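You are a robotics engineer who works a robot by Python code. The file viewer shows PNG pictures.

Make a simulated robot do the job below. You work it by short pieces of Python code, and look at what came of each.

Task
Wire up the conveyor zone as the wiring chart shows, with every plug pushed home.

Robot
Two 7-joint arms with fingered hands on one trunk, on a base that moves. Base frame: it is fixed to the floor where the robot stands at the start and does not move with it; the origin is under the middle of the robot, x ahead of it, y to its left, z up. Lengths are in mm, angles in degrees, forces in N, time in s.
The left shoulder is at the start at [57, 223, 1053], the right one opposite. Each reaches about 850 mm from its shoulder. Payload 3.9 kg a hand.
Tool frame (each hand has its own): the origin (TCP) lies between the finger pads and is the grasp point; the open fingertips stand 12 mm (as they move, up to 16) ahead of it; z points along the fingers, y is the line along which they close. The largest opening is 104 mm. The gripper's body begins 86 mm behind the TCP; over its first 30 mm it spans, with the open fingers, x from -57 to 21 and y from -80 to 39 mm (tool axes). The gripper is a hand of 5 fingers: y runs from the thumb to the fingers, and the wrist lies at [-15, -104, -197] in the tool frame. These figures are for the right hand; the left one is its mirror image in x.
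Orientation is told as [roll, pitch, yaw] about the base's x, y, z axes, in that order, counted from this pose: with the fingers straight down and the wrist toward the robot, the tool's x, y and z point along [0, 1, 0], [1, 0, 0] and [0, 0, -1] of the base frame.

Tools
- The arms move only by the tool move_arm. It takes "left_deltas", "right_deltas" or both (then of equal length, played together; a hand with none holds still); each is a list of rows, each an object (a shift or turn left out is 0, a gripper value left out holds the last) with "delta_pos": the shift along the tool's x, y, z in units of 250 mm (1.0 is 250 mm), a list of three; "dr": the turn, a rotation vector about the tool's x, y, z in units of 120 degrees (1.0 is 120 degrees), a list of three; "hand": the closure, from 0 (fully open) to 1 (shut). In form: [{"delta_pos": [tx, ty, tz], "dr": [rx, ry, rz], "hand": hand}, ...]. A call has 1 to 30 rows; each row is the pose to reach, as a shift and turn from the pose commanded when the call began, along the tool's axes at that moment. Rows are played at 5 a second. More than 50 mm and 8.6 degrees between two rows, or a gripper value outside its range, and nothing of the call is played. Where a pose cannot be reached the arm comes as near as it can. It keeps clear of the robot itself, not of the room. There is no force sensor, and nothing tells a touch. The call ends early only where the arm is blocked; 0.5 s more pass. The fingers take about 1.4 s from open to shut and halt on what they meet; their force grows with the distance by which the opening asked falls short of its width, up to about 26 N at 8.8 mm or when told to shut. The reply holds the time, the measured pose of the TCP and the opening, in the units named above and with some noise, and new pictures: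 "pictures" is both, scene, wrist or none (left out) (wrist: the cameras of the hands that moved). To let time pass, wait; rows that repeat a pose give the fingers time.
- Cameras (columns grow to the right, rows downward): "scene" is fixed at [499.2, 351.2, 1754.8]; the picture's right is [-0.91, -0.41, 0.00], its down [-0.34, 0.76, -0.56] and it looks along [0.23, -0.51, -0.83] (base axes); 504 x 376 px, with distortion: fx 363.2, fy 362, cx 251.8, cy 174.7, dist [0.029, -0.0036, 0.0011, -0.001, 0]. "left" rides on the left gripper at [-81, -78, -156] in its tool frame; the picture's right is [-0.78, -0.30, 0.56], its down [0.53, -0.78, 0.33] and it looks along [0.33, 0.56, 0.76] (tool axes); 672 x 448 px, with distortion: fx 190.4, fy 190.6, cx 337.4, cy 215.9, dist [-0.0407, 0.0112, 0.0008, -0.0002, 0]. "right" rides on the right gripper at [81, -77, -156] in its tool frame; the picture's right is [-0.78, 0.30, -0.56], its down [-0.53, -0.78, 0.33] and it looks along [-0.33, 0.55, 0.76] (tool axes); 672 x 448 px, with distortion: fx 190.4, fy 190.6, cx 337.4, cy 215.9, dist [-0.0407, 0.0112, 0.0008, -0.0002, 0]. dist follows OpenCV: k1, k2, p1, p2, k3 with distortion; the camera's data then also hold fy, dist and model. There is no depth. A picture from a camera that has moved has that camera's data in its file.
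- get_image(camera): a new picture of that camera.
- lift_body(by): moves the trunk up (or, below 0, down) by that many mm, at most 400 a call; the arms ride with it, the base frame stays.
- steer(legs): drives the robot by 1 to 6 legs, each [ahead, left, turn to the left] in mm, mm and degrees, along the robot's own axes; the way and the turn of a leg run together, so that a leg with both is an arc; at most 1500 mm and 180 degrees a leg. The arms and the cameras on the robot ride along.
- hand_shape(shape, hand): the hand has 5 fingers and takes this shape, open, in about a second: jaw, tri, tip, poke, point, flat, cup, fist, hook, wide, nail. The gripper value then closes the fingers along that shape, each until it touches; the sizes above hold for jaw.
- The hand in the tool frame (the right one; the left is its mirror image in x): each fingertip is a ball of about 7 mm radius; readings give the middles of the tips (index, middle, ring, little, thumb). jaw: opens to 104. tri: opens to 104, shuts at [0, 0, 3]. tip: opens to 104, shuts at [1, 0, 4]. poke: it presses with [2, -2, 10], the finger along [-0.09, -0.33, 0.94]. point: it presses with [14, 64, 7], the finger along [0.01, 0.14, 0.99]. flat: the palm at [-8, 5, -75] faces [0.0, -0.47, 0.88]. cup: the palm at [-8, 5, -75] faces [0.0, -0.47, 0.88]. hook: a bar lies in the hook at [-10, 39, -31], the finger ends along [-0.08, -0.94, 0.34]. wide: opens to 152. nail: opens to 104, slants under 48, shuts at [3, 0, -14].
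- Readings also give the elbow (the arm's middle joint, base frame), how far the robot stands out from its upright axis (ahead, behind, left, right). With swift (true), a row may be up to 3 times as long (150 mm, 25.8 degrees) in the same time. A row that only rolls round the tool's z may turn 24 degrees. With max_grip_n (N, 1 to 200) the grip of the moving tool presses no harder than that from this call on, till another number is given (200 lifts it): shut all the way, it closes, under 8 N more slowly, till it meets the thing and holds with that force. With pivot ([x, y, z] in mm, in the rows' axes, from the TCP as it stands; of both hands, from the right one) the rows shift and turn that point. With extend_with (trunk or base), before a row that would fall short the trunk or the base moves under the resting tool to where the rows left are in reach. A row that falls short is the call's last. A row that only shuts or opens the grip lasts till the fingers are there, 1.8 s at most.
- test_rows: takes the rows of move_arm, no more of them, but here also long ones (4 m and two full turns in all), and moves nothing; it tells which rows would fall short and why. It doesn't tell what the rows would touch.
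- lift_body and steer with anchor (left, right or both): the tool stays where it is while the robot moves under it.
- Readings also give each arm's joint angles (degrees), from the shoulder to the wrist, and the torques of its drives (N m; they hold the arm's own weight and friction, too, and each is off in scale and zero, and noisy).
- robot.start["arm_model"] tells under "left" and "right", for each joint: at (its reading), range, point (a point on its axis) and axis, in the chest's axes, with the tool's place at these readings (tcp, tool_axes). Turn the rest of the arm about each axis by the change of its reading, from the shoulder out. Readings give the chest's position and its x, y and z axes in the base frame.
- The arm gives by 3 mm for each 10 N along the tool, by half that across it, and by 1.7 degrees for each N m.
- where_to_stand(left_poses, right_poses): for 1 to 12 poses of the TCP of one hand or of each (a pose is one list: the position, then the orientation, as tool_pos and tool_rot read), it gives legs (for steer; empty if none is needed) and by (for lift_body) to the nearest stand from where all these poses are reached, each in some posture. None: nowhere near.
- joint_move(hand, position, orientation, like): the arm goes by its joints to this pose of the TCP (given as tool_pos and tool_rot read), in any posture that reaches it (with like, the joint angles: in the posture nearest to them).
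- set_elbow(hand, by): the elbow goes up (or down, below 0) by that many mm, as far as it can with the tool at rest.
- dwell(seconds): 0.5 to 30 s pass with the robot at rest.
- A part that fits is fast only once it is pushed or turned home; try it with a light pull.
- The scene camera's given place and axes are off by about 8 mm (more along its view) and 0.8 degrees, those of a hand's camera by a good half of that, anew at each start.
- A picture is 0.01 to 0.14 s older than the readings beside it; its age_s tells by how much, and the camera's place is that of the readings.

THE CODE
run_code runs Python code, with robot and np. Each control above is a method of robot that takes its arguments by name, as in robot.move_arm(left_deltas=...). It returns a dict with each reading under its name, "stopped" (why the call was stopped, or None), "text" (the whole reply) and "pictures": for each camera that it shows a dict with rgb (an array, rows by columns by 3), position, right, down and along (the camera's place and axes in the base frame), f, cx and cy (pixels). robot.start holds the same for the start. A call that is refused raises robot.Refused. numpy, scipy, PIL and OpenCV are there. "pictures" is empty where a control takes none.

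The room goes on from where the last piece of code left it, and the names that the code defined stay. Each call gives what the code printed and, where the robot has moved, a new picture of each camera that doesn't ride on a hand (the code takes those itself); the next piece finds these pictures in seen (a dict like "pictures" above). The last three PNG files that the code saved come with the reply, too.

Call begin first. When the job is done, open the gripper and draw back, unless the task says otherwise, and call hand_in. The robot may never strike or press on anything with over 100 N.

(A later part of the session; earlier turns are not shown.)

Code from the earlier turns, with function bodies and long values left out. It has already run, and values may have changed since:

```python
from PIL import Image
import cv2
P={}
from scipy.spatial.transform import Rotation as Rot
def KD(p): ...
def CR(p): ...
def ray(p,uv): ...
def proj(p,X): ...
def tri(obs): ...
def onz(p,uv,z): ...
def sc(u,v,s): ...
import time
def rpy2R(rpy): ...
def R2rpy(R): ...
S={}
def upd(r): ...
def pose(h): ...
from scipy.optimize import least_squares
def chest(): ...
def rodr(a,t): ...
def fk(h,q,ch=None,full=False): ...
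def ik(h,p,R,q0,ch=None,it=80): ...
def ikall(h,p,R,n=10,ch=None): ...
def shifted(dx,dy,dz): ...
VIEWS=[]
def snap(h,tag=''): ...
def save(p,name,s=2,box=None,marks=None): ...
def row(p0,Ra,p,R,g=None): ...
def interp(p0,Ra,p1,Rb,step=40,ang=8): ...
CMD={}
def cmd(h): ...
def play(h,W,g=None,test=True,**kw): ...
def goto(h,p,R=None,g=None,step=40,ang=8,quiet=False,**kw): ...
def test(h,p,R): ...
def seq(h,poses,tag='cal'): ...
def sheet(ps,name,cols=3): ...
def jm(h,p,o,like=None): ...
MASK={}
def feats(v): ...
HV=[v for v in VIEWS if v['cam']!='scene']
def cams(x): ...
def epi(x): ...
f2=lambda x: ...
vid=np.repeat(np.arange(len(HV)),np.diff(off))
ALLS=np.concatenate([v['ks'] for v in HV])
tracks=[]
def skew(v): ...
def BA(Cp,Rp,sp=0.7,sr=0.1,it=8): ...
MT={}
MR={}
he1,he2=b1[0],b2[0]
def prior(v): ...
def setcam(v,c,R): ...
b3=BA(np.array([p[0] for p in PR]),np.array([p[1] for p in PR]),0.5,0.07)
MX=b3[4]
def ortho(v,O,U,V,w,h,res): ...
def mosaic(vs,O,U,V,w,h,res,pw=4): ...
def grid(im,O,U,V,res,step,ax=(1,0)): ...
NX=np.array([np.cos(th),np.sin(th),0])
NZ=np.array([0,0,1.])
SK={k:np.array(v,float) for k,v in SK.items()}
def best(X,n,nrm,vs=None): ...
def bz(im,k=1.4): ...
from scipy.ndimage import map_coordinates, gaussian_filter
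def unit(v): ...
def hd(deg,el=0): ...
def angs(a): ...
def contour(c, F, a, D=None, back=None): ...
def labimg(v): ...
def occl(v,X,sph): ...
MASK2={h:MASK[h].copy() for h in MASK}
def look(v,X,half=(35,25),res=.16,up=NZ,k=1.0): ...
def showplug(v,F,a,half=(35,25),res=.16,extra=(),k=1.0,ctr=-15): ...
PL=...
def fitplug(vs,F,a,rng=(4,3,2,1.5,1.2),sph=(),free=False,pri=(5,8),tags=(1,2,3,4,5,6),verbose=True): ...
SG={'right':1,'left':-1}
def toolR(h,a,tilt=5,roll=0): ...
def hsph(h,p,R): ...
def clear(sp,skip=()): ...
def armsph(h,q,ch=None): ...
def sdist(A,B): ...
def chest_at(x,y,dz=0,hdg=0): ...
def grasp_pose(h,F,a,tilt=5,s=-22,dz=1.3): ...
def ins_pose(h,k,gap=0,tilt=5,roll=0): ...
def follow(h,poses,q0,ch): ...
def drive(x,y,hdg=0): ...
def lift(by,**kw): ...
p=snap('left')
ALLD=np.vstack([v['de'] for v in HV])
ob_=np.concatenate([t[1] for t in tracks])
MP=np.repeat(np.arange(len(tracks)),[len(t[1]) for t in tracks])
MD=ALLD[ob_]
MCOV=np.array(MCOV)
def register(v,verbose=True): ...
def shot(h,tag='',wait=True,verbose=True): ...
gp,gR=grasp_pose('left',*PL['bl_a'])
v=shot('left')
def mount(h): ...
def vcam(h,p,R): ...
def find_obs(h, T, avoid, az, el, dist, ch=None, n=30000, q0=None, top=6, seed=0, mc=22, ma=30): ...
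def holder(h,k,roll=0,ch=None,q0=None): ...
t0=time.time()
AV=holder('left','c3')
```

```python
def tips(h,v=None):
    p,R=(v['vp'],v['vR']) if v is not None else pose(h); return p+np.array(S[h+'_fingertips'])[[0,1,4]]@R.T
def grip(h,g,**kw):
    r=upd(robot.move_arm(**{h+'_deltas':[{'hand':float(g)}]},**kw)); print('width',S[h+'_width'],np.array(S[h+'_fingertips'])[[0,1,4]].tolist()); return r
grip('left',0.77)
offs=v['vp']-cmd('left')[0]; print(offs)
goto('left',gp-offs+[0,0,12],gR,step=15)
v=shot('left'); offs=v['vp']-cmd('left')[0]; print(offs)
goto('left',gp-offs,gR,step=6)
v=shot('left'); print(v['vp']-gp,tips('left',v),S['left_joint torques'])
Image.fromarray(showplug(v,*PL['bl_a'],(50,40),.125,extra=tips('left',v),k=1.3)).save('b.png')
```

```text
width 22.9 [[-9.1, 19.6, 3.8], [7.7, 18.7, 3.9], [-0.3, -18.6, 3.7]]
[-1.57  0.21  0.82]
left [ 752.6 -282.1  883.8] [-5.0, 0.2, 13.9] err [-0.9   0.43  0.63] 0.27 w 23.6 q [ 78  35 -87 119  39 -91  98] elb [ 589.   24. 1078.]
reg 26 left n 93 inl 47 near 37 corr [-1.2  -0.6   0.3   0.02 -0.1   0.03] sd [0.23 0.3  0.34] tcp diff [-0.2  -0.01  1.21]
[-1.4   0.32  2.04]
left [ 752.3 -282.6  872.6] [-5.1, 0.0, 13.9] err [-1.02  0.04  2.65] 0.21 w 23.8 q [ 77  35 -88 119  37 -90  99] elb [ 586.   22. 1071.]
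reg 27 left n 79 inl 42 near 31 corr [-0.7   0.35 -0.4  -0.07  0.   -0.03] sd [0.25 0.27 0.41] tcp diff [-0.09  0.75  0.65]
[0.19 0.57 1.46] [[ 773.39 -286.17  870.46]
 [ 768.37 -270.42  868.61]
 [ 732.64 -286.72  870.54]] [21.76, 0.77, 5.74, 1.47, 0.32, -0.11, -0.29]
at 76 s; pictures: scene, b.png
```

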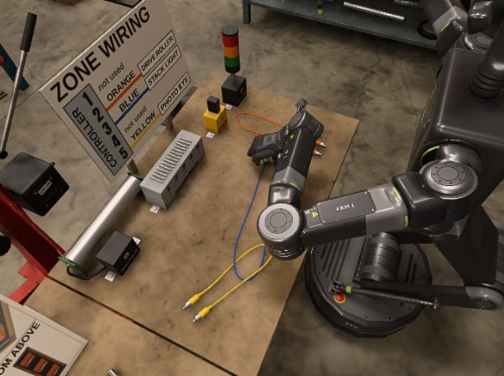

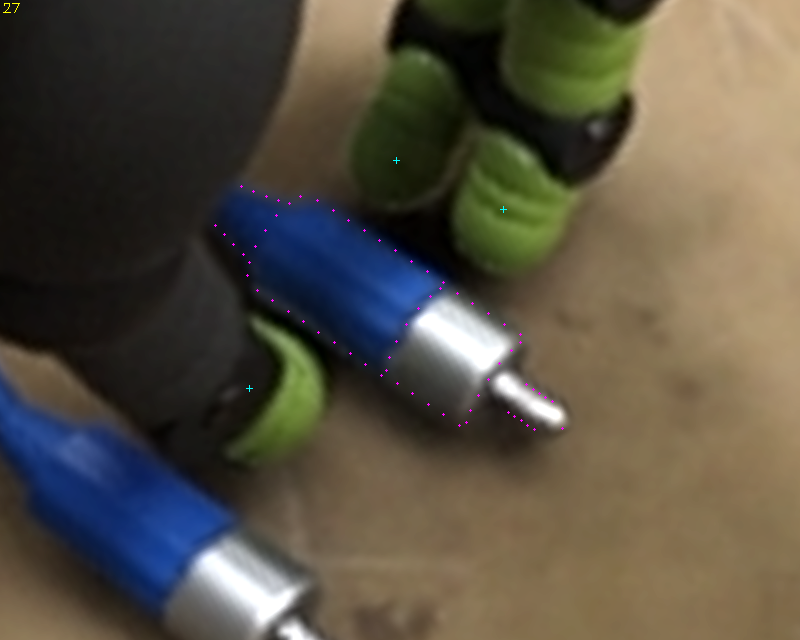

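```python
goto('left',cmd('left')[0]+[0,0,1.8]); print(S['left_joint torques'])
grip('left',1.0); print(pose('left')[0],S['left_tool_rot'],S['left_joint torques'])
def fsph(h,v=None):
    p,R=(v['vp'],v['vR']) if v is not None else pose(h); t=np.array(S[h+'_fingertips'])[[0,1,4]]; out=[]
    for k,c in enumerate(t):
        d=np.array([0,.55,-.83]) if k<2 else np.array([0,-.65,-.76])
        for L,r in ((0,9),(8,10),(16,11),(26,13)): out.append((p+R@(c+d*L),r+(1.5 if k==2 else 0)))
    out+=[(p+R@[3*SG[h],-44,-48],22)]
    return out
for h in MASK2: MASK2[h]=np.full((448,672),255,np.uint8)
v=shot('left'); im1=showplug(v,*PL['bl_a'],(40,32),.125,extra=tips('left',v),k=1.3)
goto('left',cmd('left')[0]+[0,0,25],step=8)
v=shot('left')
F,a,_=fitplug([v],PL['bl_a'][0]+[0,0,25],PL['bl_a'][1],sph=fsph('left',v),pri=(1.5,4))
print(v['vR'].T@(F-v['vp']),v['vR'].T@a,S['left_fingertips'])
sheet([im1,showplug(v,F,a,(40,32),.125,extra=tips('left',v),k=1.3)],'b.png',2)
```

```text
left [ 751.7 -282.5  873.1] [-5.0, 0.0, 13.9] err [-1.62  0.14  1.35] 0.18 w 22.8 q [ 77  35 -88 119  37 -91  99] elb [ 586.   22. 1072.]
[23.01, 0.93, 6.47, 1.1, 0.04, -0.28, -0.33]
width 6.8 [[-8.9, 7.9, 3.9], [5.2, 10.2, 2.9], [0.3, -13.4, 2.8]]
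[ 751.3 -282.2  872.7] [-5.0, 0.2, 13.9] [23.25, 1.16, 6.89, 1.39, -0.04, 0.14, -0.3]
reg 28 left n 91 inl 49 near 34 corr [ 0.31 -0.06 -0.41  0.   -0.01  0.08] sd [0.23 0.26 0.36] tcp diff [0.25 0.44 1.21]
left [ 752.2 -280.5  896.6] [-5.0, 0.2, 13.9] err [-1.12  2.14 -0.15] 0.27 w 5.5 q [ 79  35 -85 120  41 -93  98] elb [ 589.   26. 1084.]
reg 29 left n 109 inl 62 near 51 corr [-1.03 -0.47 -0.02  0.02 -0.05 -0.04] sd [0.22 0.27 0.31] tcp diff [-0.42 -0.84  1.32]
F [ 759.41 -302.91  892.8 ] ang [-67.21   0.13] n [11] res 0.14 
[-22.12   2.27   7.19] [-0.98  0.16  0.08] [[-8.8, -0.1, 1.2], [10.7, -4.9, -3.7], [24.5, -4.1, -64.8], [36.3, -6.0, -69.6], [-0.2, 11.9, -7.2]]
at 80 s; pictures: scene, b.png
```

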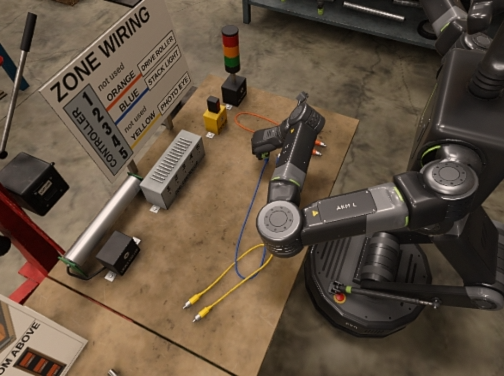

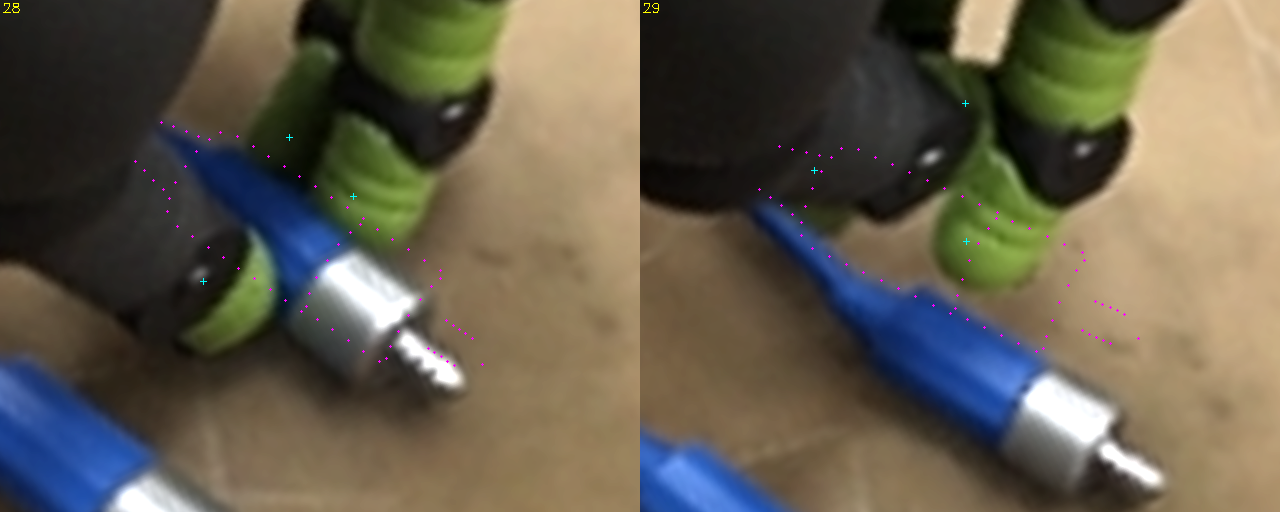

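```python
grip('left',0.75)
v=shot('left')
F,a,_=fitplug([v],*PL['bl_a'],rng=(6,5,4,3,2,1.5),sph=fsph('left',v),pri=(5,10))
Image.fromarray(showplug(v,F,a,(50,40),.125,extra=tips('left',v),k=1.3)).save('b.png')
AV=np.vstack([armsph('left',S['left_joint angles']),hsph('left',gp,gR)])
OB=find_obs('right',np.array([753,-285,875.]),AV,(-84,-68),(8,22),(130,300),n=40000,ma=25)
print(S['right_joint angles'],S['right_tool_pos'])
```

```text
width 23.8 [[-8.3, 20.0, 3.7], [9.6, 19.9, 4.3], [-0.2, -21.0, 2.2]]
reg 30 left n 109 inl 65 near 54 corr [-1.05 -0.5   0.11  0.02 -0.04 -0.02] sd [0.22 0.27 0.29] tcp diff [-0.43 -0.82  1.45]
F [ 756.61 -302.52  867.62] ang [-76.93   8.43] n [34] res 0.11 
0 score 56 az,el,d [-71.  18. 136.] px [56. 27.] p [ 898. -263.  987.] [-68. -44. 128.] q [ 66.  16. -72.  60.  -4.  41.  26.] m 39 (22.6, 'table') 56
1 score 60 az,el,d [-83.  21. 131.] px [ 36. 189.] p [ 860. -259. 1002.] [-70. -56. 138.] q [ 61.  15. -65.  62.  -5.  49.  34.] m 38 (26.8, 'table') 46
2 score 60 az,el,d [-68.  19. 133.] px [92. 33.] p [ 881. -247.  993.] [-73. -38. 136.] q [ 68.  15. -75.  60.  -5.  45.  22.] m 38 (22.3, 'table') 41
3 score 61 az,el,d [-79.  18. 143.] px [69. 26.] p [ 905. -289.  982.] [-65. -43. 117.] q [ 61.  21. -66.  71. -11.  27.  29.] m 44 (26.3, 'table') 62
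4 score 64 az,el,d [-77.  22. 147.] px [ 25. 136.] p [ 899. -275.  979.] [-51. -56. 117.] q [ 69.  17. -80.  59.  10.  43.  34.] m 40 (27.6, 'stack') 72
5 score 68 az,el,d [-77.  21. 133.] px [137.  42.] p [ 879. -256.  988.] [-72. -30. 128.] q [ 68.  20. -77.  73.  -8.  29.  20.] m 43 (28.1, 'table') 30
[104.8, 61.7, -68.4, 110.9, -108.3, 86.1, -133.5] [794.9, -653.6, 1159.3]
at 83 s; pictures: scene, b.png
```

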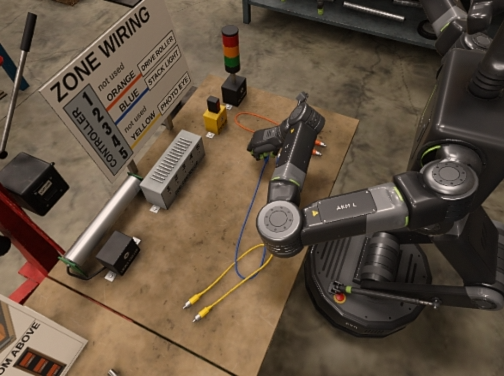

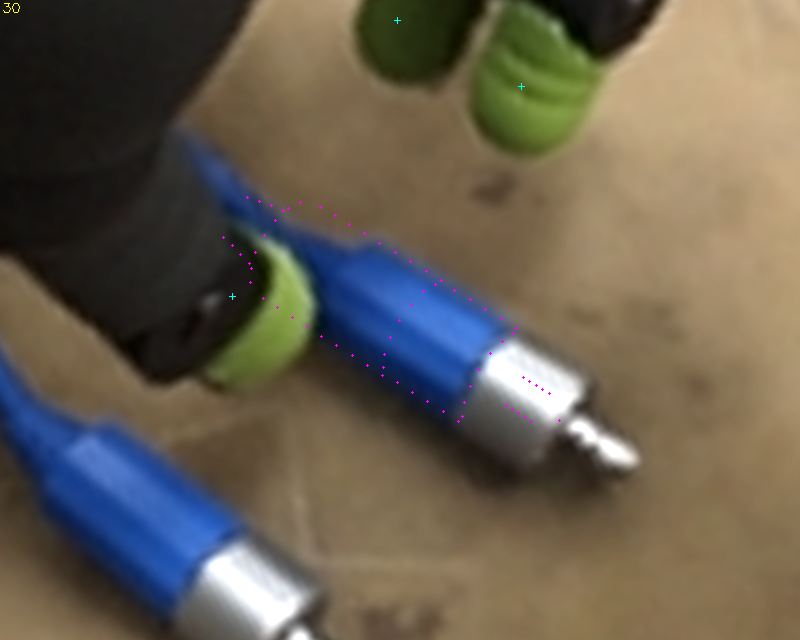

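```python
def colmap(v,col):
    hsv=cv2.cvtColor(v['rgb'].astype(np.float32)/255,cv2.COLOR_RGB2HSV);H,Sa,Va=hsv[...,0],hsv[...,1],hsv[...,2]
    h0,dh,s0={'bl':(218,25,.4),'or':(19,11,.62),'ye':(50,11,.62)}[col]
    m=np.clip((dh-np.abs(H-h0))/3,0,1)*np.clip((Sa-s0)/.1+.5,0,1)*np.clip((Va-.08)/.08,0,1)
    g=np.clip((.27-Sa)/.1,0,1)*np.clip((Va-.25)/.15,0,1)
    return m,g
def score(vs,col,Fs,As,sph=()):
    tot=0
    lay=[(s_,l,0) for s_ in(-14.5,-19,-23,-27,-31.5) for l in(-4.8,0,4.8)]+[(-38,0,0),(-42,0,0)]+[(s_,l,1) for s_ in(-2.5,-6,-9.5) for l in(-3.5,0,3.5)]+[(s_,l,2) for s_ in(-14.5,-23,-31.5) for l in(-9.5,9.5)]+[(-39,l,2) for l in(-6.5,6.5)]
    lay=np.array(lay)
    for v in vs:
        m,g=colmap(v,col); w=v['position']-Fs; e1=w-(w*As).sum(1,keepdims=True)*As;e1/=np.linalg.norm(e1,axis=1,keepdims=True);e2=np.cross(As,e1)
        X=Fs[:,None]+As[:,None]*lay[None,:,0,None]+e2[:,None]*lay[None,:,1,None]+e1[:,None]*np.sqrt(np.maximum(49-lay[:,1]**2,0)*(lay[:,0]>-34))[None,:,None]
        Xf=X.reshape(-1,3); Xc=(Xf-v['position'])@CR(v); K,D=KD(v); x=Xc[:,0]/Xc[:,2];y=Xc[:,1]/Xc[:,2];r2=x*x+y*y;k=1+D[0]*r2+D[1]*r2*r2
        uv=[K[1,1]*(y*k+D[2]*(r2+2*y*y)+2*D[3]*x*y)+K[1,2],K[0,0]*(x*k+2*D[2]*x*y+D[3]*(r2+2*x*x))+K[0,2]]
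        mm=map_coordinates(m,uv,order=1).reshape(len(Fs),-1);gg=map_coordinates(g,uv,order=1).reshape(len(Fs),-1)
        tot=tot+mm[:,lay[:,2]==0].sum(1)+(gg-mm)[:,lay[:,2]==1].sum(1)-mm[:,lay[:,2]==2].sum(1)
    return tot
def find_table(vs,col,F,a,r=18,da=30):
    h0=angs(a)[0]; g=np.array(np.meshgrid(np.arange(-r,r+.1,1.5),np.arange(-r,r+.1,1.5),np.arange(-da,da+.1,5))).reshape(3,-1).T
    As=np.c_[np.cos(np.radians(h0+g[:,2])),np.sin(np.radians(h0+g[:,2])),0*g[:,0]]; c=np.array([F[0],F[1],867.])-unit([a[0],a[1],0])*15
    Fs=c+np.c_[g[:,:2],0*g[:,0]]+As*15; sc_=score(vs,col,Fs,As); k=sc_.argmax(); print('coarse',Fs[k],h0+g[k,2],round(sc_[k]/len(vs),1)); return Fs[k],As[k]
def fit_table(vs,col,F,a,sph=(),**kw):
    F,a=find_table(vs,col,F,a,**kw)
    for i in range(2):
        F2,a2,_=fitplug(vs,F,a,rng=(2.5,1.5,1.2) if i==0 else (1.2,),sph=sph,verbose=False,pri=(3,5))
        if len(vs)==1:
            c=vs[0]['position']; B=F2-a2*34; F=c+(F2-c)*(867-c[2])/(F2[2]-c[2]); B=c+(B-c)*(867-c[2])/(B[2]-c[2]); a=unit(F-B)
        else: F,a=F2,a2
    print('fine',F,angs(a)); return F,a
PL['bl_a']=fit_table([v],'bl',*PL['bl_a'],sph=fsph('left',v))
Image.fromarray(showplug(v,*PL['bl_a'],(50,40),.125,extra=tips('left',v),k=1.3)).save('b.png')
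OT={'left':'right','right':'left'}
def checkpath(h,vias,verbose=True):
    q=np.array(S[h+'_joint angles']); pp=cmd(h); other=armsph(OT[h],S[OT[h]+'_joint angles']); W=[];worst=(999,'');wo=999;wm=999;we=0
    for p,R in vias: W+=interp(*pp,np.array(p,float),R); pp=(np.array(p,float),R)
    for w in W:
        s=ik(h,*w,q,None,14);q=s[0];sp=armsph(h,q); worst=min(worst,clear(sp)); wo=min(wo,sdist(sp,other));wm=min(wm,s[3]);we=max(we,s[1]+s[2])
    p0,Ra=cmd(h); t=robot.test_rows(**{h+'_deltas':[row(p0,Ra,np.array(p,float),R) for p,R in vias]})['text'].split('\n')[0]
    if verbose: print('path n',len(W),'env',worst,'other',round(wo),'margin',round(wm),'ikerr',round(we,1),'q',q.round(),'|',t[:330])
    return W,worst[0],wo,t.startswith('every row')
OB=find_obs('right',np.array([755,-295,875.]),AV,(-84,-68),(12,25),(150,300),n=40000,ma=50,mc=35)
for p,R,q in OB[:4]: checkpath('right',[([740,-560,1130],cmd('right')[1]),(p+[-40,-120,60],R),(p,R)])
```

```text
coarse [ 761.61 -312.6   867.  ] -70.91696805770904 23.5
fine [ 759.55 -313.09  867.  ] [-74.41   0.  ]
0 score 69 az,el,d [-83.  24. 150.] px [ 36. 189.] p [ 856. -279. 1015.] [-70. -52. 139.] q [ 67.  20. -74.  65.   3.  50.  30.] m 43 (38.8, 'tower') 52
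1 score 76 az,el,d [-83.  23. 168.] px [ 33. 181.] p [ 889. -307.  996.] [-52. -58. 118.] q [ 69.  23. -79.  65.  12.  43.  34.] m 46 (39.7, 'stack') 85
2 score 86 az,el,d [-78.  21. 183.] px [105.  33.] p [ 876. -316. 1029.] [-81. -30. 134.] q [ 64.  27. -67.  76. -12.  38.  19.] m 50 (43.3, 'table') 68
3 score 90 az,el,d [-82.  24. 164.] px [113. 118.] p [ 873. -289.  998.] [-64. -38. 128.] q [ 76.  25. -88.  72.  10.  37.  20.] m 48 (49.0, 'table') 53
4 score 90 az,el,d [-76.  18. 205.] px [ 36. 118.] p [ 842. -339. 1057.] [-92. -37. 158.] q [ 61.  22. -57.  64. -11.  67.  24.] m 45 (38.7, 'table') 67
5 score 91 az,el,d [-79.  21. 182.] px [ 79. 123.] p [ 845. -309. 1036.] [-83. -37. 148.] q [ 65.  24. -68.  70.  -7.  54.  22.] m 47 (41.2, 'table') 57
path n 22 env (38.8, 'tower') other 52 margin 7 ikerr 0.0 q [  79.   21.  -97.   65. -150.  -53. -165.] | every row is in reach
path n 20 env (39.7, 'stack') other 85 margin 13 ikerr 0.0 q [  79.   23.  -98.   65. -144.  -47. -159.] | every row is in reach
path n 23 env (52.3, 'table') other 73 margin 0 ikerr 12.5 q [  74.   29.  -84.   76. -164.  -38. -172.] | right hand would fall short: row 3 (row 3: joint 5, 7 at its end (1 is at the shoulder); short by 118.0 mm and 1.0 degrees; another posture of the arm reaches the last pose; with extend_with the robot looks for a place from which the rows are in reach)
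path n 22 env (49.0, 'table') other 53 margin 3 ikerr 0.0 q [  83.   25.  -99.   72. -154.  -38. -169.] | every row is in reach
at 83 s; pictures: scene, b.png
```

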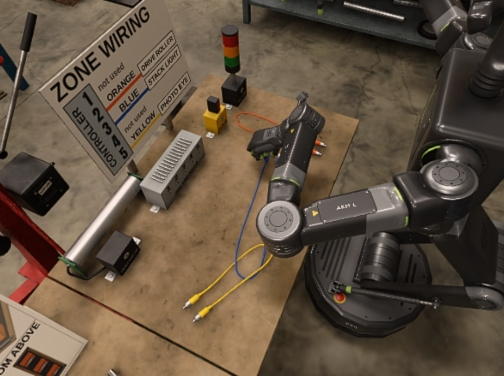

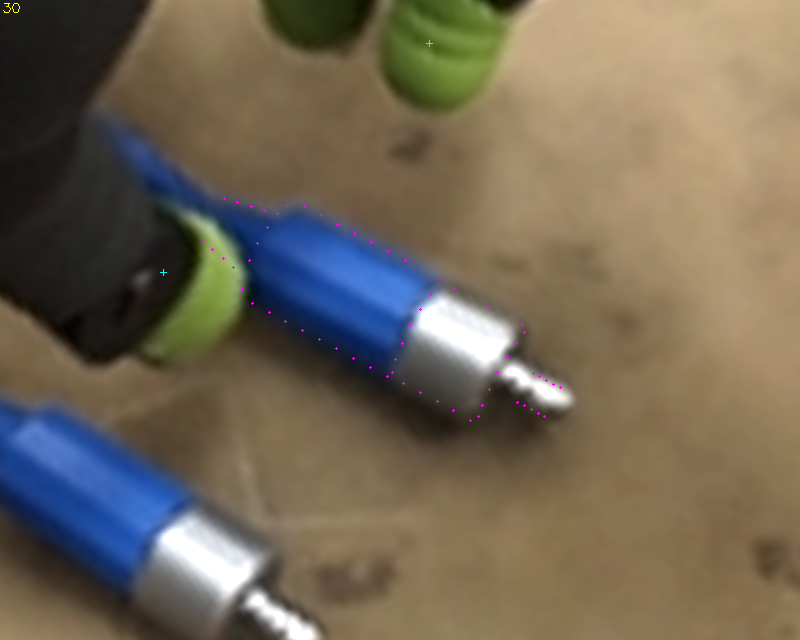

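```python
p,R,q=OB[1]
goto('right',[720,-720,1170])
pm=np.array([760,-600,1130.])
s=ik('right',pm,R,q); print(s[0],s[1:4])
q0=np.array(S['right_joint angles']); other=armsph('left',S['left_joint angles'])
for t in np.linspace(0,1,9):
    qq=q0+(s[0]-q0)*t; sp=armsph('right',qq); print(fk('right',qq)[0].round(),clear(sp),round(sdist(sp,other)))
```

```text
right [ 717.7 -718.7 1170.7] [0.2, -9.8, 0.3] err [-2.3  1.3  0.7] 0.0 w 102.2 q [ 106   78  -63  119  -99   87 -140] elb [ 402. -912. 1180.]
[ 73.26  74.7  -73.    96.38  13.22  58.04  53.16] (np.float64(2.7847474288855413e-13), np.float64(3.518862951767353e-14), np.float64(47.6188678767807))
[ 717. -719. 1172.] (274.6, 'tower') 308
[ 707. -665. 1145.] (247.2, 'tower') 257
[ 700. -622. 1138.] (234.4, 'tower') 213
[ 700. -593. 1142.] (230.4, 'tower') 189
[ 710. -579. 1146.] (223.1, 'tower') 171
[ 723. -576. 1146.] (208.9, 'tower') 166
[ 736. -579. 1140.] (194.4, 'tower') 168
[ 748. -587. 1133.] (189.1, 'tower') 177
[ 760. -600. 1130.] (185.0, 'tower') 196
at 85 s; pictures: scene
```

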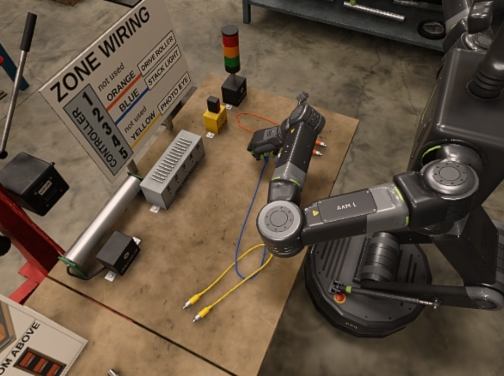

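```python
grip('right',0.8)
jm('right',pm,R,s[0])
def safe(h,vias,mc=15,mo=20,**kw):
    W,c,o,ok=checkpath(h,vias)
    if c<mc or o<mo or not ok: raise Exception('path not clear')
    r=play(h,W,**kw); print(h,S[h+'_tool_pos'],S[h+'_tool_rot'],'q',np.round(S[h+'_joint angles']),S[h+'_elbow']); return r
safe('right',[(p+[-40,-90,50],R),(p,R)])
w=shot('right')
T=np.array([755,-295,885.])
im,to,_=look(w,T,(70,55),.15,k=1.3)
for t in tips('left',v): cv2.drawMarker(im,tuple(int(x) for x in to(t)[0]),(0,255,255),0,7)
save(w,'a.png');Image.fromarray(im).save('b.png')
```

```text
width 20.7 [[8.4, 14.4, 3.1], [-8.9, 16.7, 2.6], [0.0, -15.6, 1.5]]
jm right [760.1, -599.2, 1130.7] [-51.7, -58.6, 117.6] q [ 74  75 -74  97  14  58  53] elb [421.6, -907.9, 1123.9]
path n 9 env (39.7, 'stack') other 86 margin 46 ikerr 0.0 q [ 67.  23. -77.  65.   9.  43.  35.] | every row is in reach
right [891.5, -307.3, 994.8] [-52.0, -58.4, 117.8] q [ 69.  24. -80.  66.  13.  43.  34.] [602.4, -710.8, 1028.7]
reg 31 right n 28 inl 16 near 15 corr [ 0.14  0.56 -0.21 -0.13  0.03 -0.09] sd [0.55 0.43 0.59] tcp diff [-0.3  -0.88 -0.24]
at 94 s; pictures: scene, a.png, b.png
```

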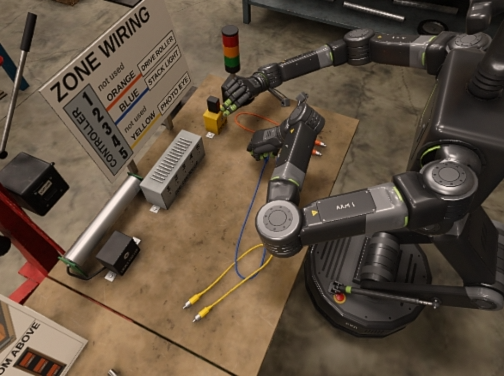

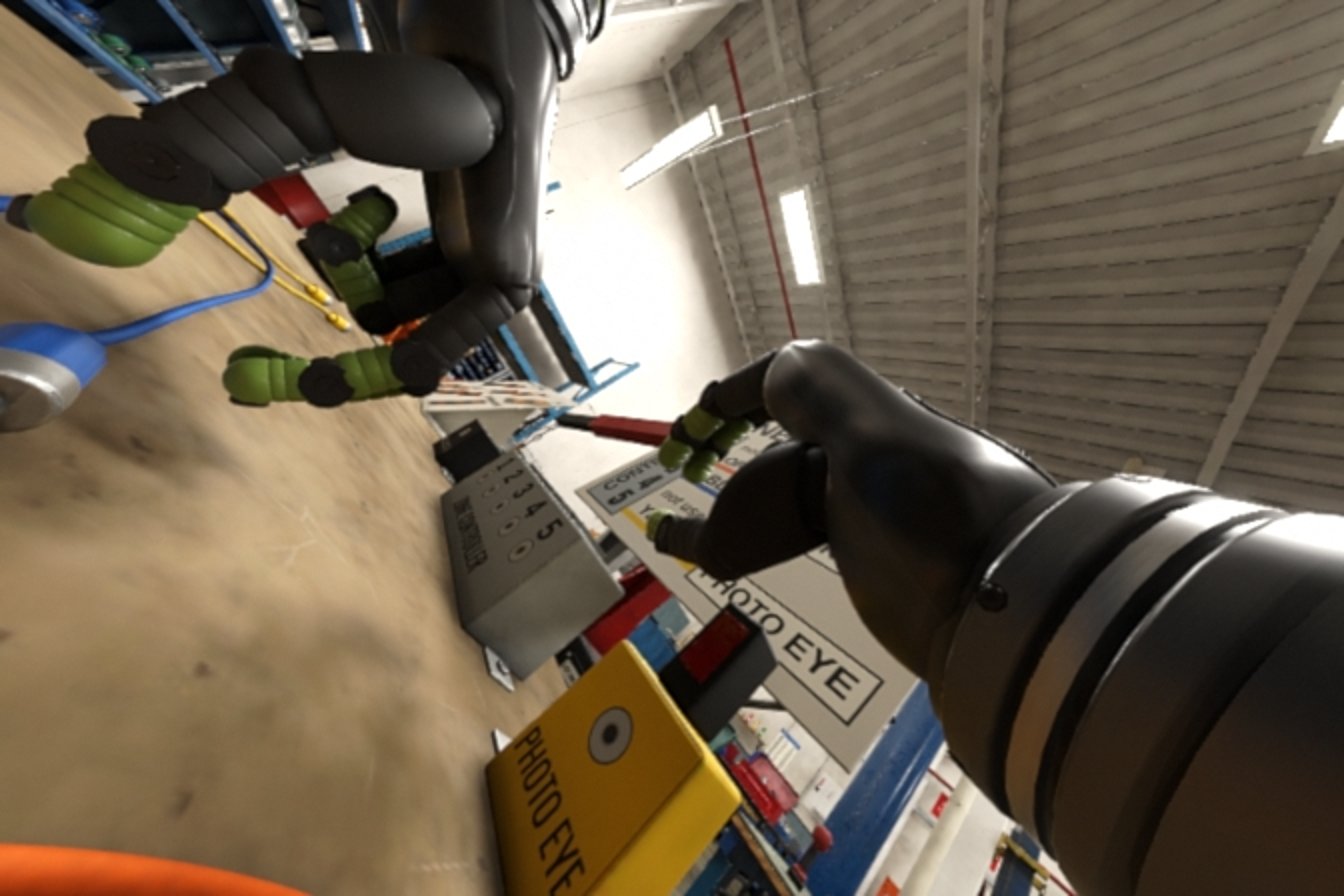

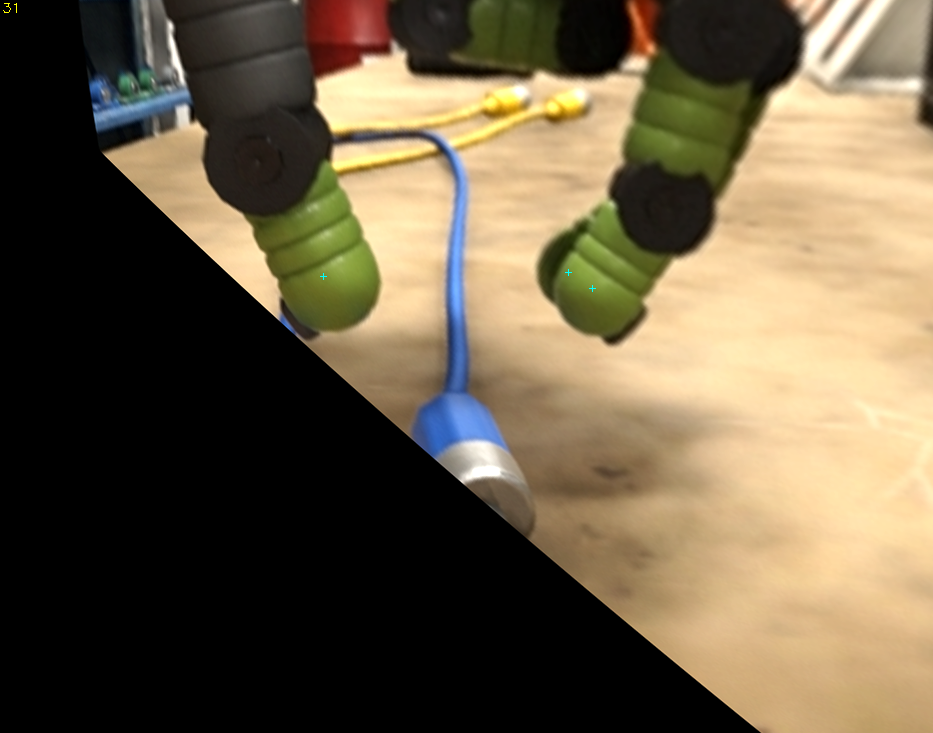

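```python
def aim(h,T,px,c=None,spin=0):
    p,R=cmd(h); vv=vcam(h,p,R); o,d=ray(vv,px); c=o if c is None else np.array(c,float); w=unit(T-c)
    Q=rodr(w,np.radians(spin))@rodr(unit(np.cross(d,w)),np.arccos(np.clip(d@w,-1,1))); R2=Q@R; return c-R2@mount(h)[0],R2
T=np.array([757,-303,870.])
for px,dc in [((70,170),[0,0,0]),((70,170),[0,-15,5]),((80,120),[0,-10,5])]:
    p2,R2=aim('right',T,px,w['position']+dc); checkpath('right',[(p2,R2)])
p2,R2=aim('right',T,(70,170),w['position']+[0,-15,5]); safe('right',[(p2,R2)])
w=shot('right')
PL['bl_a']=fit_table([v,w],'bl',*PL['bl_a'],sph=fsph('left',v),r=3,da=5)
gp,gR=grasp_pose('left',*PL['bl_a'],tilt=0,s=-20,dz=1.6)
offs=np.array([-1.3,0.5,1.3])
goto('left',gp-offs+[0,0,10],gR,g=0.77,step=10)
v=shot('left'); offs=v['vp']-cmd('left')[0]; print(offs,S['left_joint torques'])
goto('left',gp-offs,gR,step=5)
def pair(name,F,a,h='left',res=.11,half=(36,28),**kw):
    v=shot(h,**kw);w=shot(OT[h],wait=False,**kw)
    sheet([showplug(x,F,a,half,res,extra=tips(h,v),k=1.3) for x in(v,w)],name,2); return v,w
v,w=pair('a.png',*PL['bl_a']); print(v['vp']-gp,tips('left',v),S['left_joint torques'])
```

```text
path n 1 env (38.0, 'photo') other 77 margin 47 ikerr 0.0 q [ 72.  24. -83.  66.  10.  40.  35.] | every row is in reach
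path n 1 env (40.7, 'photo') other 88 margin 49 ikerr 0.0 q [ 72.  26. -83.  67.  10.  40.  36.] | every row is in reach
path n 2 env (29.6, 'photo') other 86 margin 49 ikerr 0.0 q [ 74.  27. -84.  72.   8.  30.  33.] | every row is in reach
path n 1 env (40.7, 'photo') other 88 margin 49 ikerr 0.0 q [ 72.  26. -83.  67.  10.  40.  36.] | every row is in reach
right [892.9, -318.6, 987.0] [-49.3, -52.6, 115.0] q [ 72.  26. -83.  68.  10.  40.  35.] [603.7, -722.2, 1045.4]
reg 32 right n 23 inl 16 near 15 corr [-0.25  0.55 -0.49 -0.06  0.01 -0.08] sd [0.41 0.5  0.53] tcp diff [-0.93 -0.98 -0.22]
coarse [ 762.29 -311.18  867.  ] -69.40949984339085 22.6
fine [ 759.65 -313.62  868.91] [-75.24   2.06]
left [ 754.4 -291.7  881.8] [0.0, -0.2, 14.5] err [-1.46  3.08  0.8 ] 0.33 w 23.4 q [ 79  30 -88 116  40 -97  98] elb [ 606.   -3. 1082.]
reg 33 left n 61 inl 28 near 17 corr [-1.05 -1.31  0.03  0.04  0.04 -0.  ] sd [0.33 0.4  0.5 ] tcp diff [-0.15 -1.41  0.86]
[-1.91  1.76  1.66] [24.68, 1.05, 7.27, 0.85, -0.29, -0.09, -0.27]
left [ 755.4 -295.3  872.7] [-0.1, -0.1, 14.5] err [-1.06  0.74  2.06] 0.29 w 23.6 q [ 78  29 -89 115  39 -96  98] elb [ 605.   -6. 1078.]
reg 34 left n 47 inl 19 near 9 corr [-0.67 -1.32  0.33 -0.18 -0.05  0.  ] sd [0.52 0.48 0.71] tcp diff [-1.23 -0.06  1.49]
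reg 35 right n 27 inl 16 near 16 corr [-0.5   0.08 -0.15 -0.05 -0.06 -0.06] sd [0.33 0.46 0.44] tcp diff [-1.34 -1.26 -0.11]
[-0.19 -1.19  1.89] [[ 774.79 -298.52  870.09]
 [ 770.41 -281.68  869.78]
 [ 734.72 -300.58  871.19]] [23.24, 0.46, 6.22, 0.62, -0.19, 0.04, -0.27]
at 99 s; pictures: scene, a.png
```

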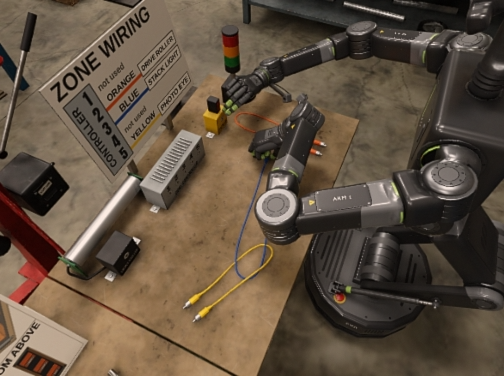

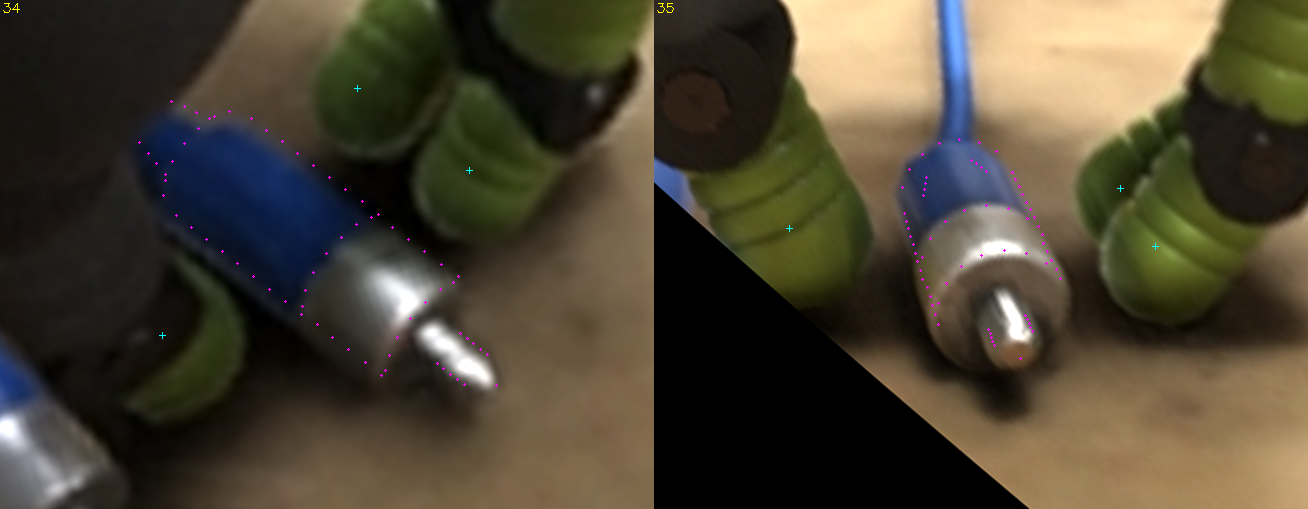

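```python
grip('left',1.0,max_grip_n=6)
grip('left',1.0)
v,w=pair('a.png',*PL['bl_a'],verbose=False)
goto('left',cmd('left')[0]+[0,0,16],step=8)
v,w=pair('b.png',PL['bl_a'][0]+[0,0,14],PL['bl_a'][1],verbose=False)
print(S['left_width'],S['left_fingertips'])
```

```text
width 6.0 [[-8.9, 10.4, 5.0], [9.6, 10.9, 4.1], [-0.4, -15.8, 3.9]]
width 6.5 [[-9.1, 10.2, 3.5], [8.3, 11.6, 4.5], [0.8, -14.8, 3.7]]
left [ 755.8 -295.1  886.2] [0.0, 0.1, 14.7] err [-0.66  0.94 -0.44] 0.12 w 5.9 q [ 80  29 -88 116  41 -97  98] elb [ 608.   -6. 1081.]
5.9 [[-9.4, 9.9, 4.8], [8.7, 9.9, 3.7], [25.6, -4.8, -66.0], [37.5, -5.5, -70.9], [0.8, -14.8, 3.7]]
at 103 s; pictures: scene, a.png, b.png
```

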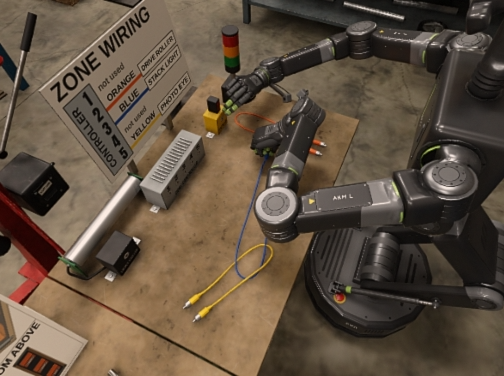

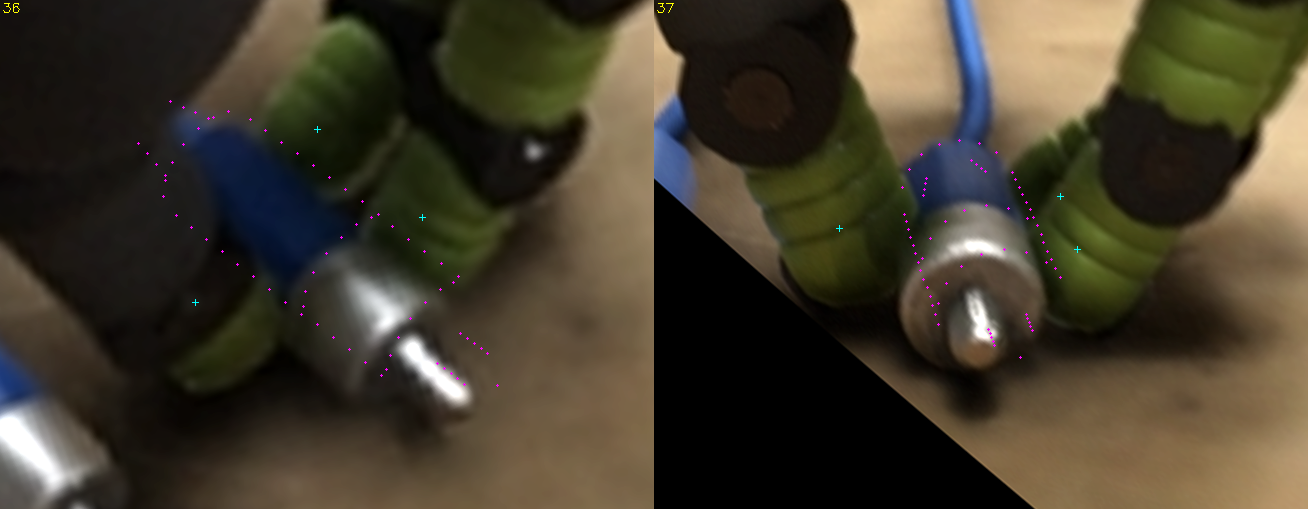

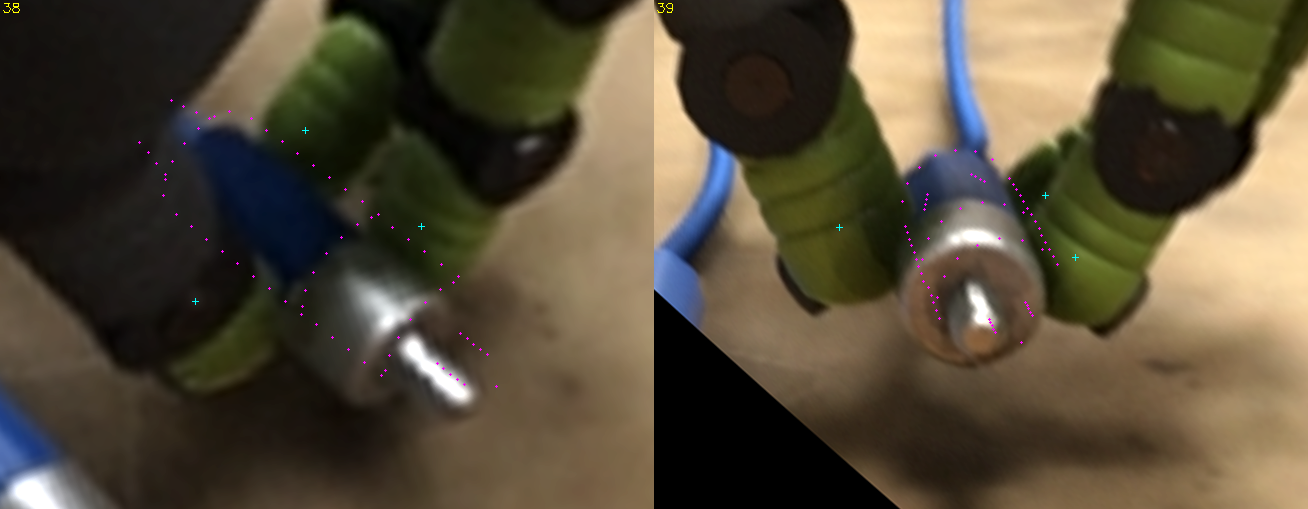

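```python
def find_free(vs,col,F,a,sp=2.5,sa=6,n=4000):
    rng=np.random.default_rng(0); c=np.array(F)-a*15;a=unit(a)
    for it in range(5):
        As=a+rng.normal(0,np.radians(sa),(n,3));As/=np.linalg.norm(As,axis=1,keepdims=True);Cs=c+rng.normal(0,sp,(n,3))
        sc_=score(vs,col,Cs+As*15,As);k=np.argsort(sc_)[-n//50:];c=Cs[k].mean(0);a=unit(As[k].mean(0));sp*=.65;sa*=.65
    return c+a*15,a
INH={}
def inhand(h,v,F,a,pr=True):
    r=(v['vR'].T@(F-v['vp']),v['vR'].T@a); INH[h]=r
    if pr: print('in hand F',r[0],'a',r[1],'mid',r[0]-20*r[1],'| world',F,angs(a))
    return r
def predict(h,v): return v['vp']+v['vR']@INH[h][0],v['vR']@INH[h][1]
def show2(name,vs,F,a,half=(34,26),res=.11,extra=(),k=1.4,ctr=-12):
    sheet([showplug(x,F,a,half,res,extra=extra,k=k,ctr=ctr) for x in vs],name,2)
F,a,_=fitplug([v,w],PL['bl_a'][0]+[-3,-1,14],hd(-81),sph=fsph('left',v),rng=(3,2,1.5,1.2))
inhand('left',v,F,a); show2('a.png',[v,w],F,a)
ims=[]
for N in [6,10,14]:
    grip('left',1.0,max_grip_n=N); upd(robot.dwell(seconds=3))
    v=shot('left',verbose=False);w=shot('right',wait=False,verbose=False)
    print(N,S['left_width'],np.array(S['left_fingertips'])[[0,1,4]].tolist())
    ims+=[showplug(x,F,a,(28,20),.11,k=1.4,ctr=-12) for x in(v,w)]
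sheet(ims,'b.png',2)
```

```text
F [ 757.01 -314.73  883.07] ang [-78.88   1.59] n [13, 18] res 0.15 
in hand F [-19.49  -2.36   5.26] a [-1.   -0.06 -0.03] mid [ 0.47 -1.14  5.78] | world [ 757.01 -314.73  883.07] [-78.88   1.59]
width 5.9 [[-9.4, 9.9, 4.8], [8.7, 9.9, 3.7], [0.8, -14.8, 3.7]]
6 5.9 [[-9.4, 9.9, 4.8], [8.7, 9.9, 3.7], [0.8, -14.8, 3.7]]
width 5.2 [[-10.5, 10.1, 4.8], [8.8, 10.2, 3.8], [-0.1, -14.8, 2.7]]
10 6.4 [[-9.5, 8.6, 5.0], [8.8, 10.2, 3.8], [-0.1, -14.8, 2.7]]
width 6.6 [[-9.0, 8.5, 4.1], [8.3, 10.6, 3.8], [-0.1, -14.8, 2.7]]
14 6.9 [[-7.8, 11.0, 5.0], [7.7, 9.1, 2.7], [-1.3, -13.9, 3.1]]
at 114 s; pictures: scene, a.png, b.png
```

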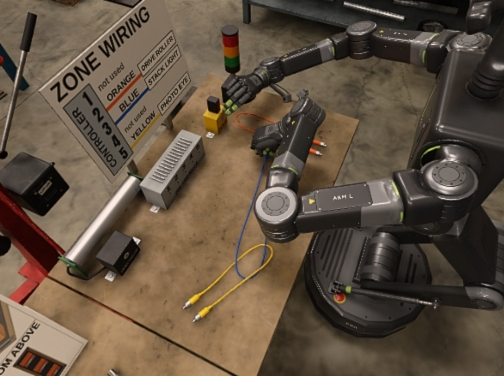

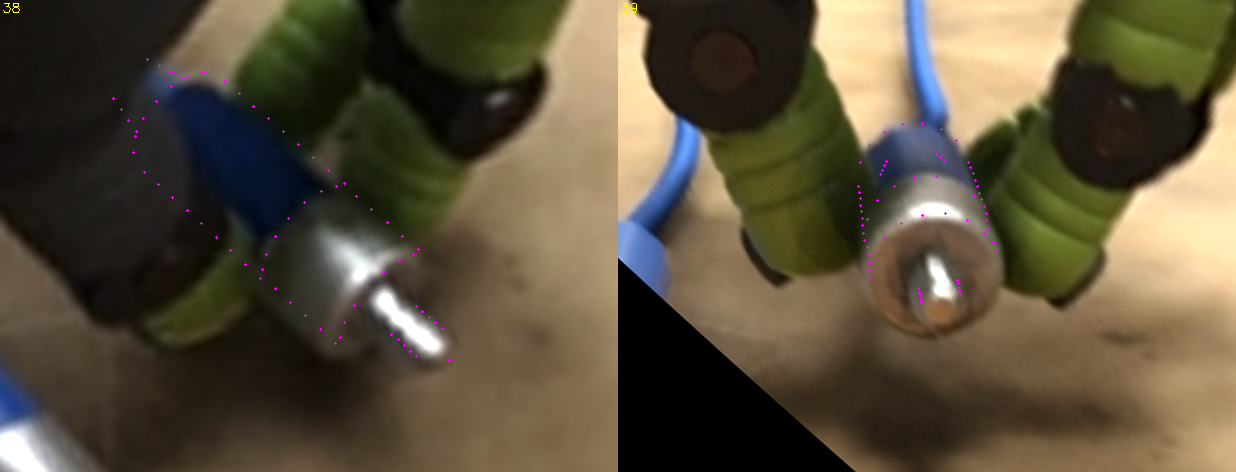

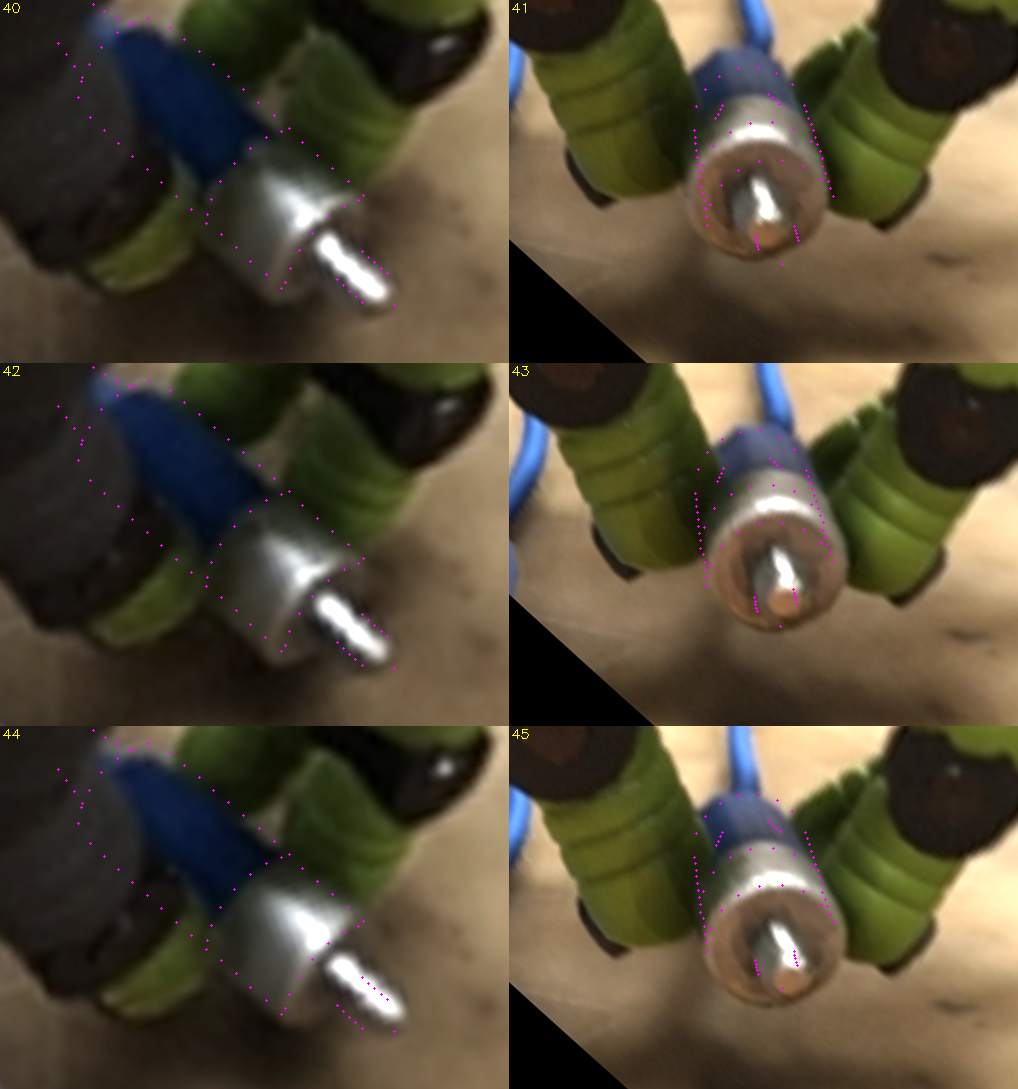

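```python
grip('left',1.0,max_grip_n=11)
p,R=cmd('right'); safe('right',[(p+[-60,-90,60],R)])
def plugpose(h,F,a,roll=0):
    # tool pose that puts the held plug's face at F along a
    Fi,ai=INH[h]; R=toolR(h,a,0,roll); b=R@ai; c=np.cross(b,a); R=rodr(unit(c),np.arcsin(np.linalg.norm(c)))@R
    return F-R@Fi,R
p1,R1=plugpose('left',SK['c3']-NX*60,NX)
p,R=cmd('left')
safe('left',[(p+[0,0,60],R),(p1+[-20,0,30],R1),(p1,R1)],mc=10)
v=shot('left'); print(S['left_width'])
F,a=predict('left',v); print(F,angs(a))
save(v,'a.png'); show2('b.png',[v],F,a)
cab=np.array([[SK['c3'][0]-x,-120+max(x-120,0)*.5,max(865,910-max(x-100,0)*.5),18] for x in range(50,260,15)])
AV=np.vstack([holder('left','c3',q0=S['left_joint angles']),cab])
OB=find_obs('right',SK['c3']-NX*15,AV,(-122,-100),(3,25),(150,320),mc=30,ma=35,n=50000,top=8)
```

```text
width 5.7 [[-7.8, 11.0, 5.0], [7.9, 9.8, 2.6], [-1.3, -13.9, 3.1]]
path n 4 env (53.5, 'tower') other 65 margin 53 ikerr 0.0 q [ 75.  47. -82.  91.  11.  36.  40.] | every row is in reach
right [831.8, -410.7, 1045.2] [-49.3, -52.6, 115.0] q [ 75.  47. -82.  91.  10.  36.  40.] [548.0, -818.3, 1080.0]
path n 13 env (44.6, 'table') other 23 margin 11 ikerr 0.0 q [ 104.   22. -118.   71.   83. -100.  136.] | every row is in reach
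left [856.2, -116.5, 915.6] [1.7, -0.3, 92.0] q [ 102.   24. -113.   72.   80. -103.  136.] [623.0, -30.3, 1192.1]
reg 46 left n 9 inl 6 near 5 corr [-1.27 -0.52  0.31 -0.01  0.03 -0.01] sd [0.71 0.62 0.6 ] tcp diff [-0.26 -0.23  1.1 ]
5.6
[ 875.27 -118.82  910.45] [-1.51  0.06]
0 score 82 az,el,d [-111.   22.  204.] px [37. 33.] p [ 721. -158.  987.] [-134.   63.  150.] q [ 70.   9. -79.  72. -43.  54. -58.] m 32 (48.7, 'photo') 43
1 score 85 az,el,d [-111.    4.  214.] px [ 43. 413.] p [ 735. -166.  953.] [ -85.   23. -177.] q [ 77.   2. -87.  56. -31.  71. -18.] m 25 (30.2, 'table') 39
2 score 91 az,el,d [-121.   20.  208.] px [67. 43.] p [ 718. -127.  976.] [-143.   65.  132.] q [ 69.   9. -84.  81. -50.  34. -53.] m 32 (54.7, 'table') 52
3 score 96 az,el,d [-113.    9.  211.] px [56. 96.] p [ 723. -161.  961.] [-143.   58.  136.] q [ 62.  11. -77.  75. -43.  47. -65.] m 34 (34.3, 'table') 61
4 score 96 az,el,d [-116.   19.  244.] px [32. 30.] p [ 704. -177. 1006.] [-138.   58.  141.] q [ 67.  16. -78.  86. -44.  43. -53.] m 39 (79.2, 'photo') 54
5 score 97 az,el,d [-112.   10.  208.] px [ 38. 201.] p [ 731. -158.  945.] [-109.   56.  165.] q [ 71.   9. -84.  72. -44.  50. -44.] m 32 (30.6, 'table') 52
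6 score 100 az,el,d [-117.    5.  237.] px [ 40. 364.] p [ 724. -165.  961.] [-89.  28. 174.] q [ 76.  10. -87.  73. -34.  54. -16.] m 33 (37.0, 'table') 50
7 score 100 az,el,d [-115.    5.  233.] px [ 26. 314.] p [ 721. -169.  948.] [-94.  40. 173.] q [ 74.  11. -87.  75. -40.  51. -26.] m 34 (37.5, 'table') 60
at 120 s; pictures: scene, a.png, b.png
```

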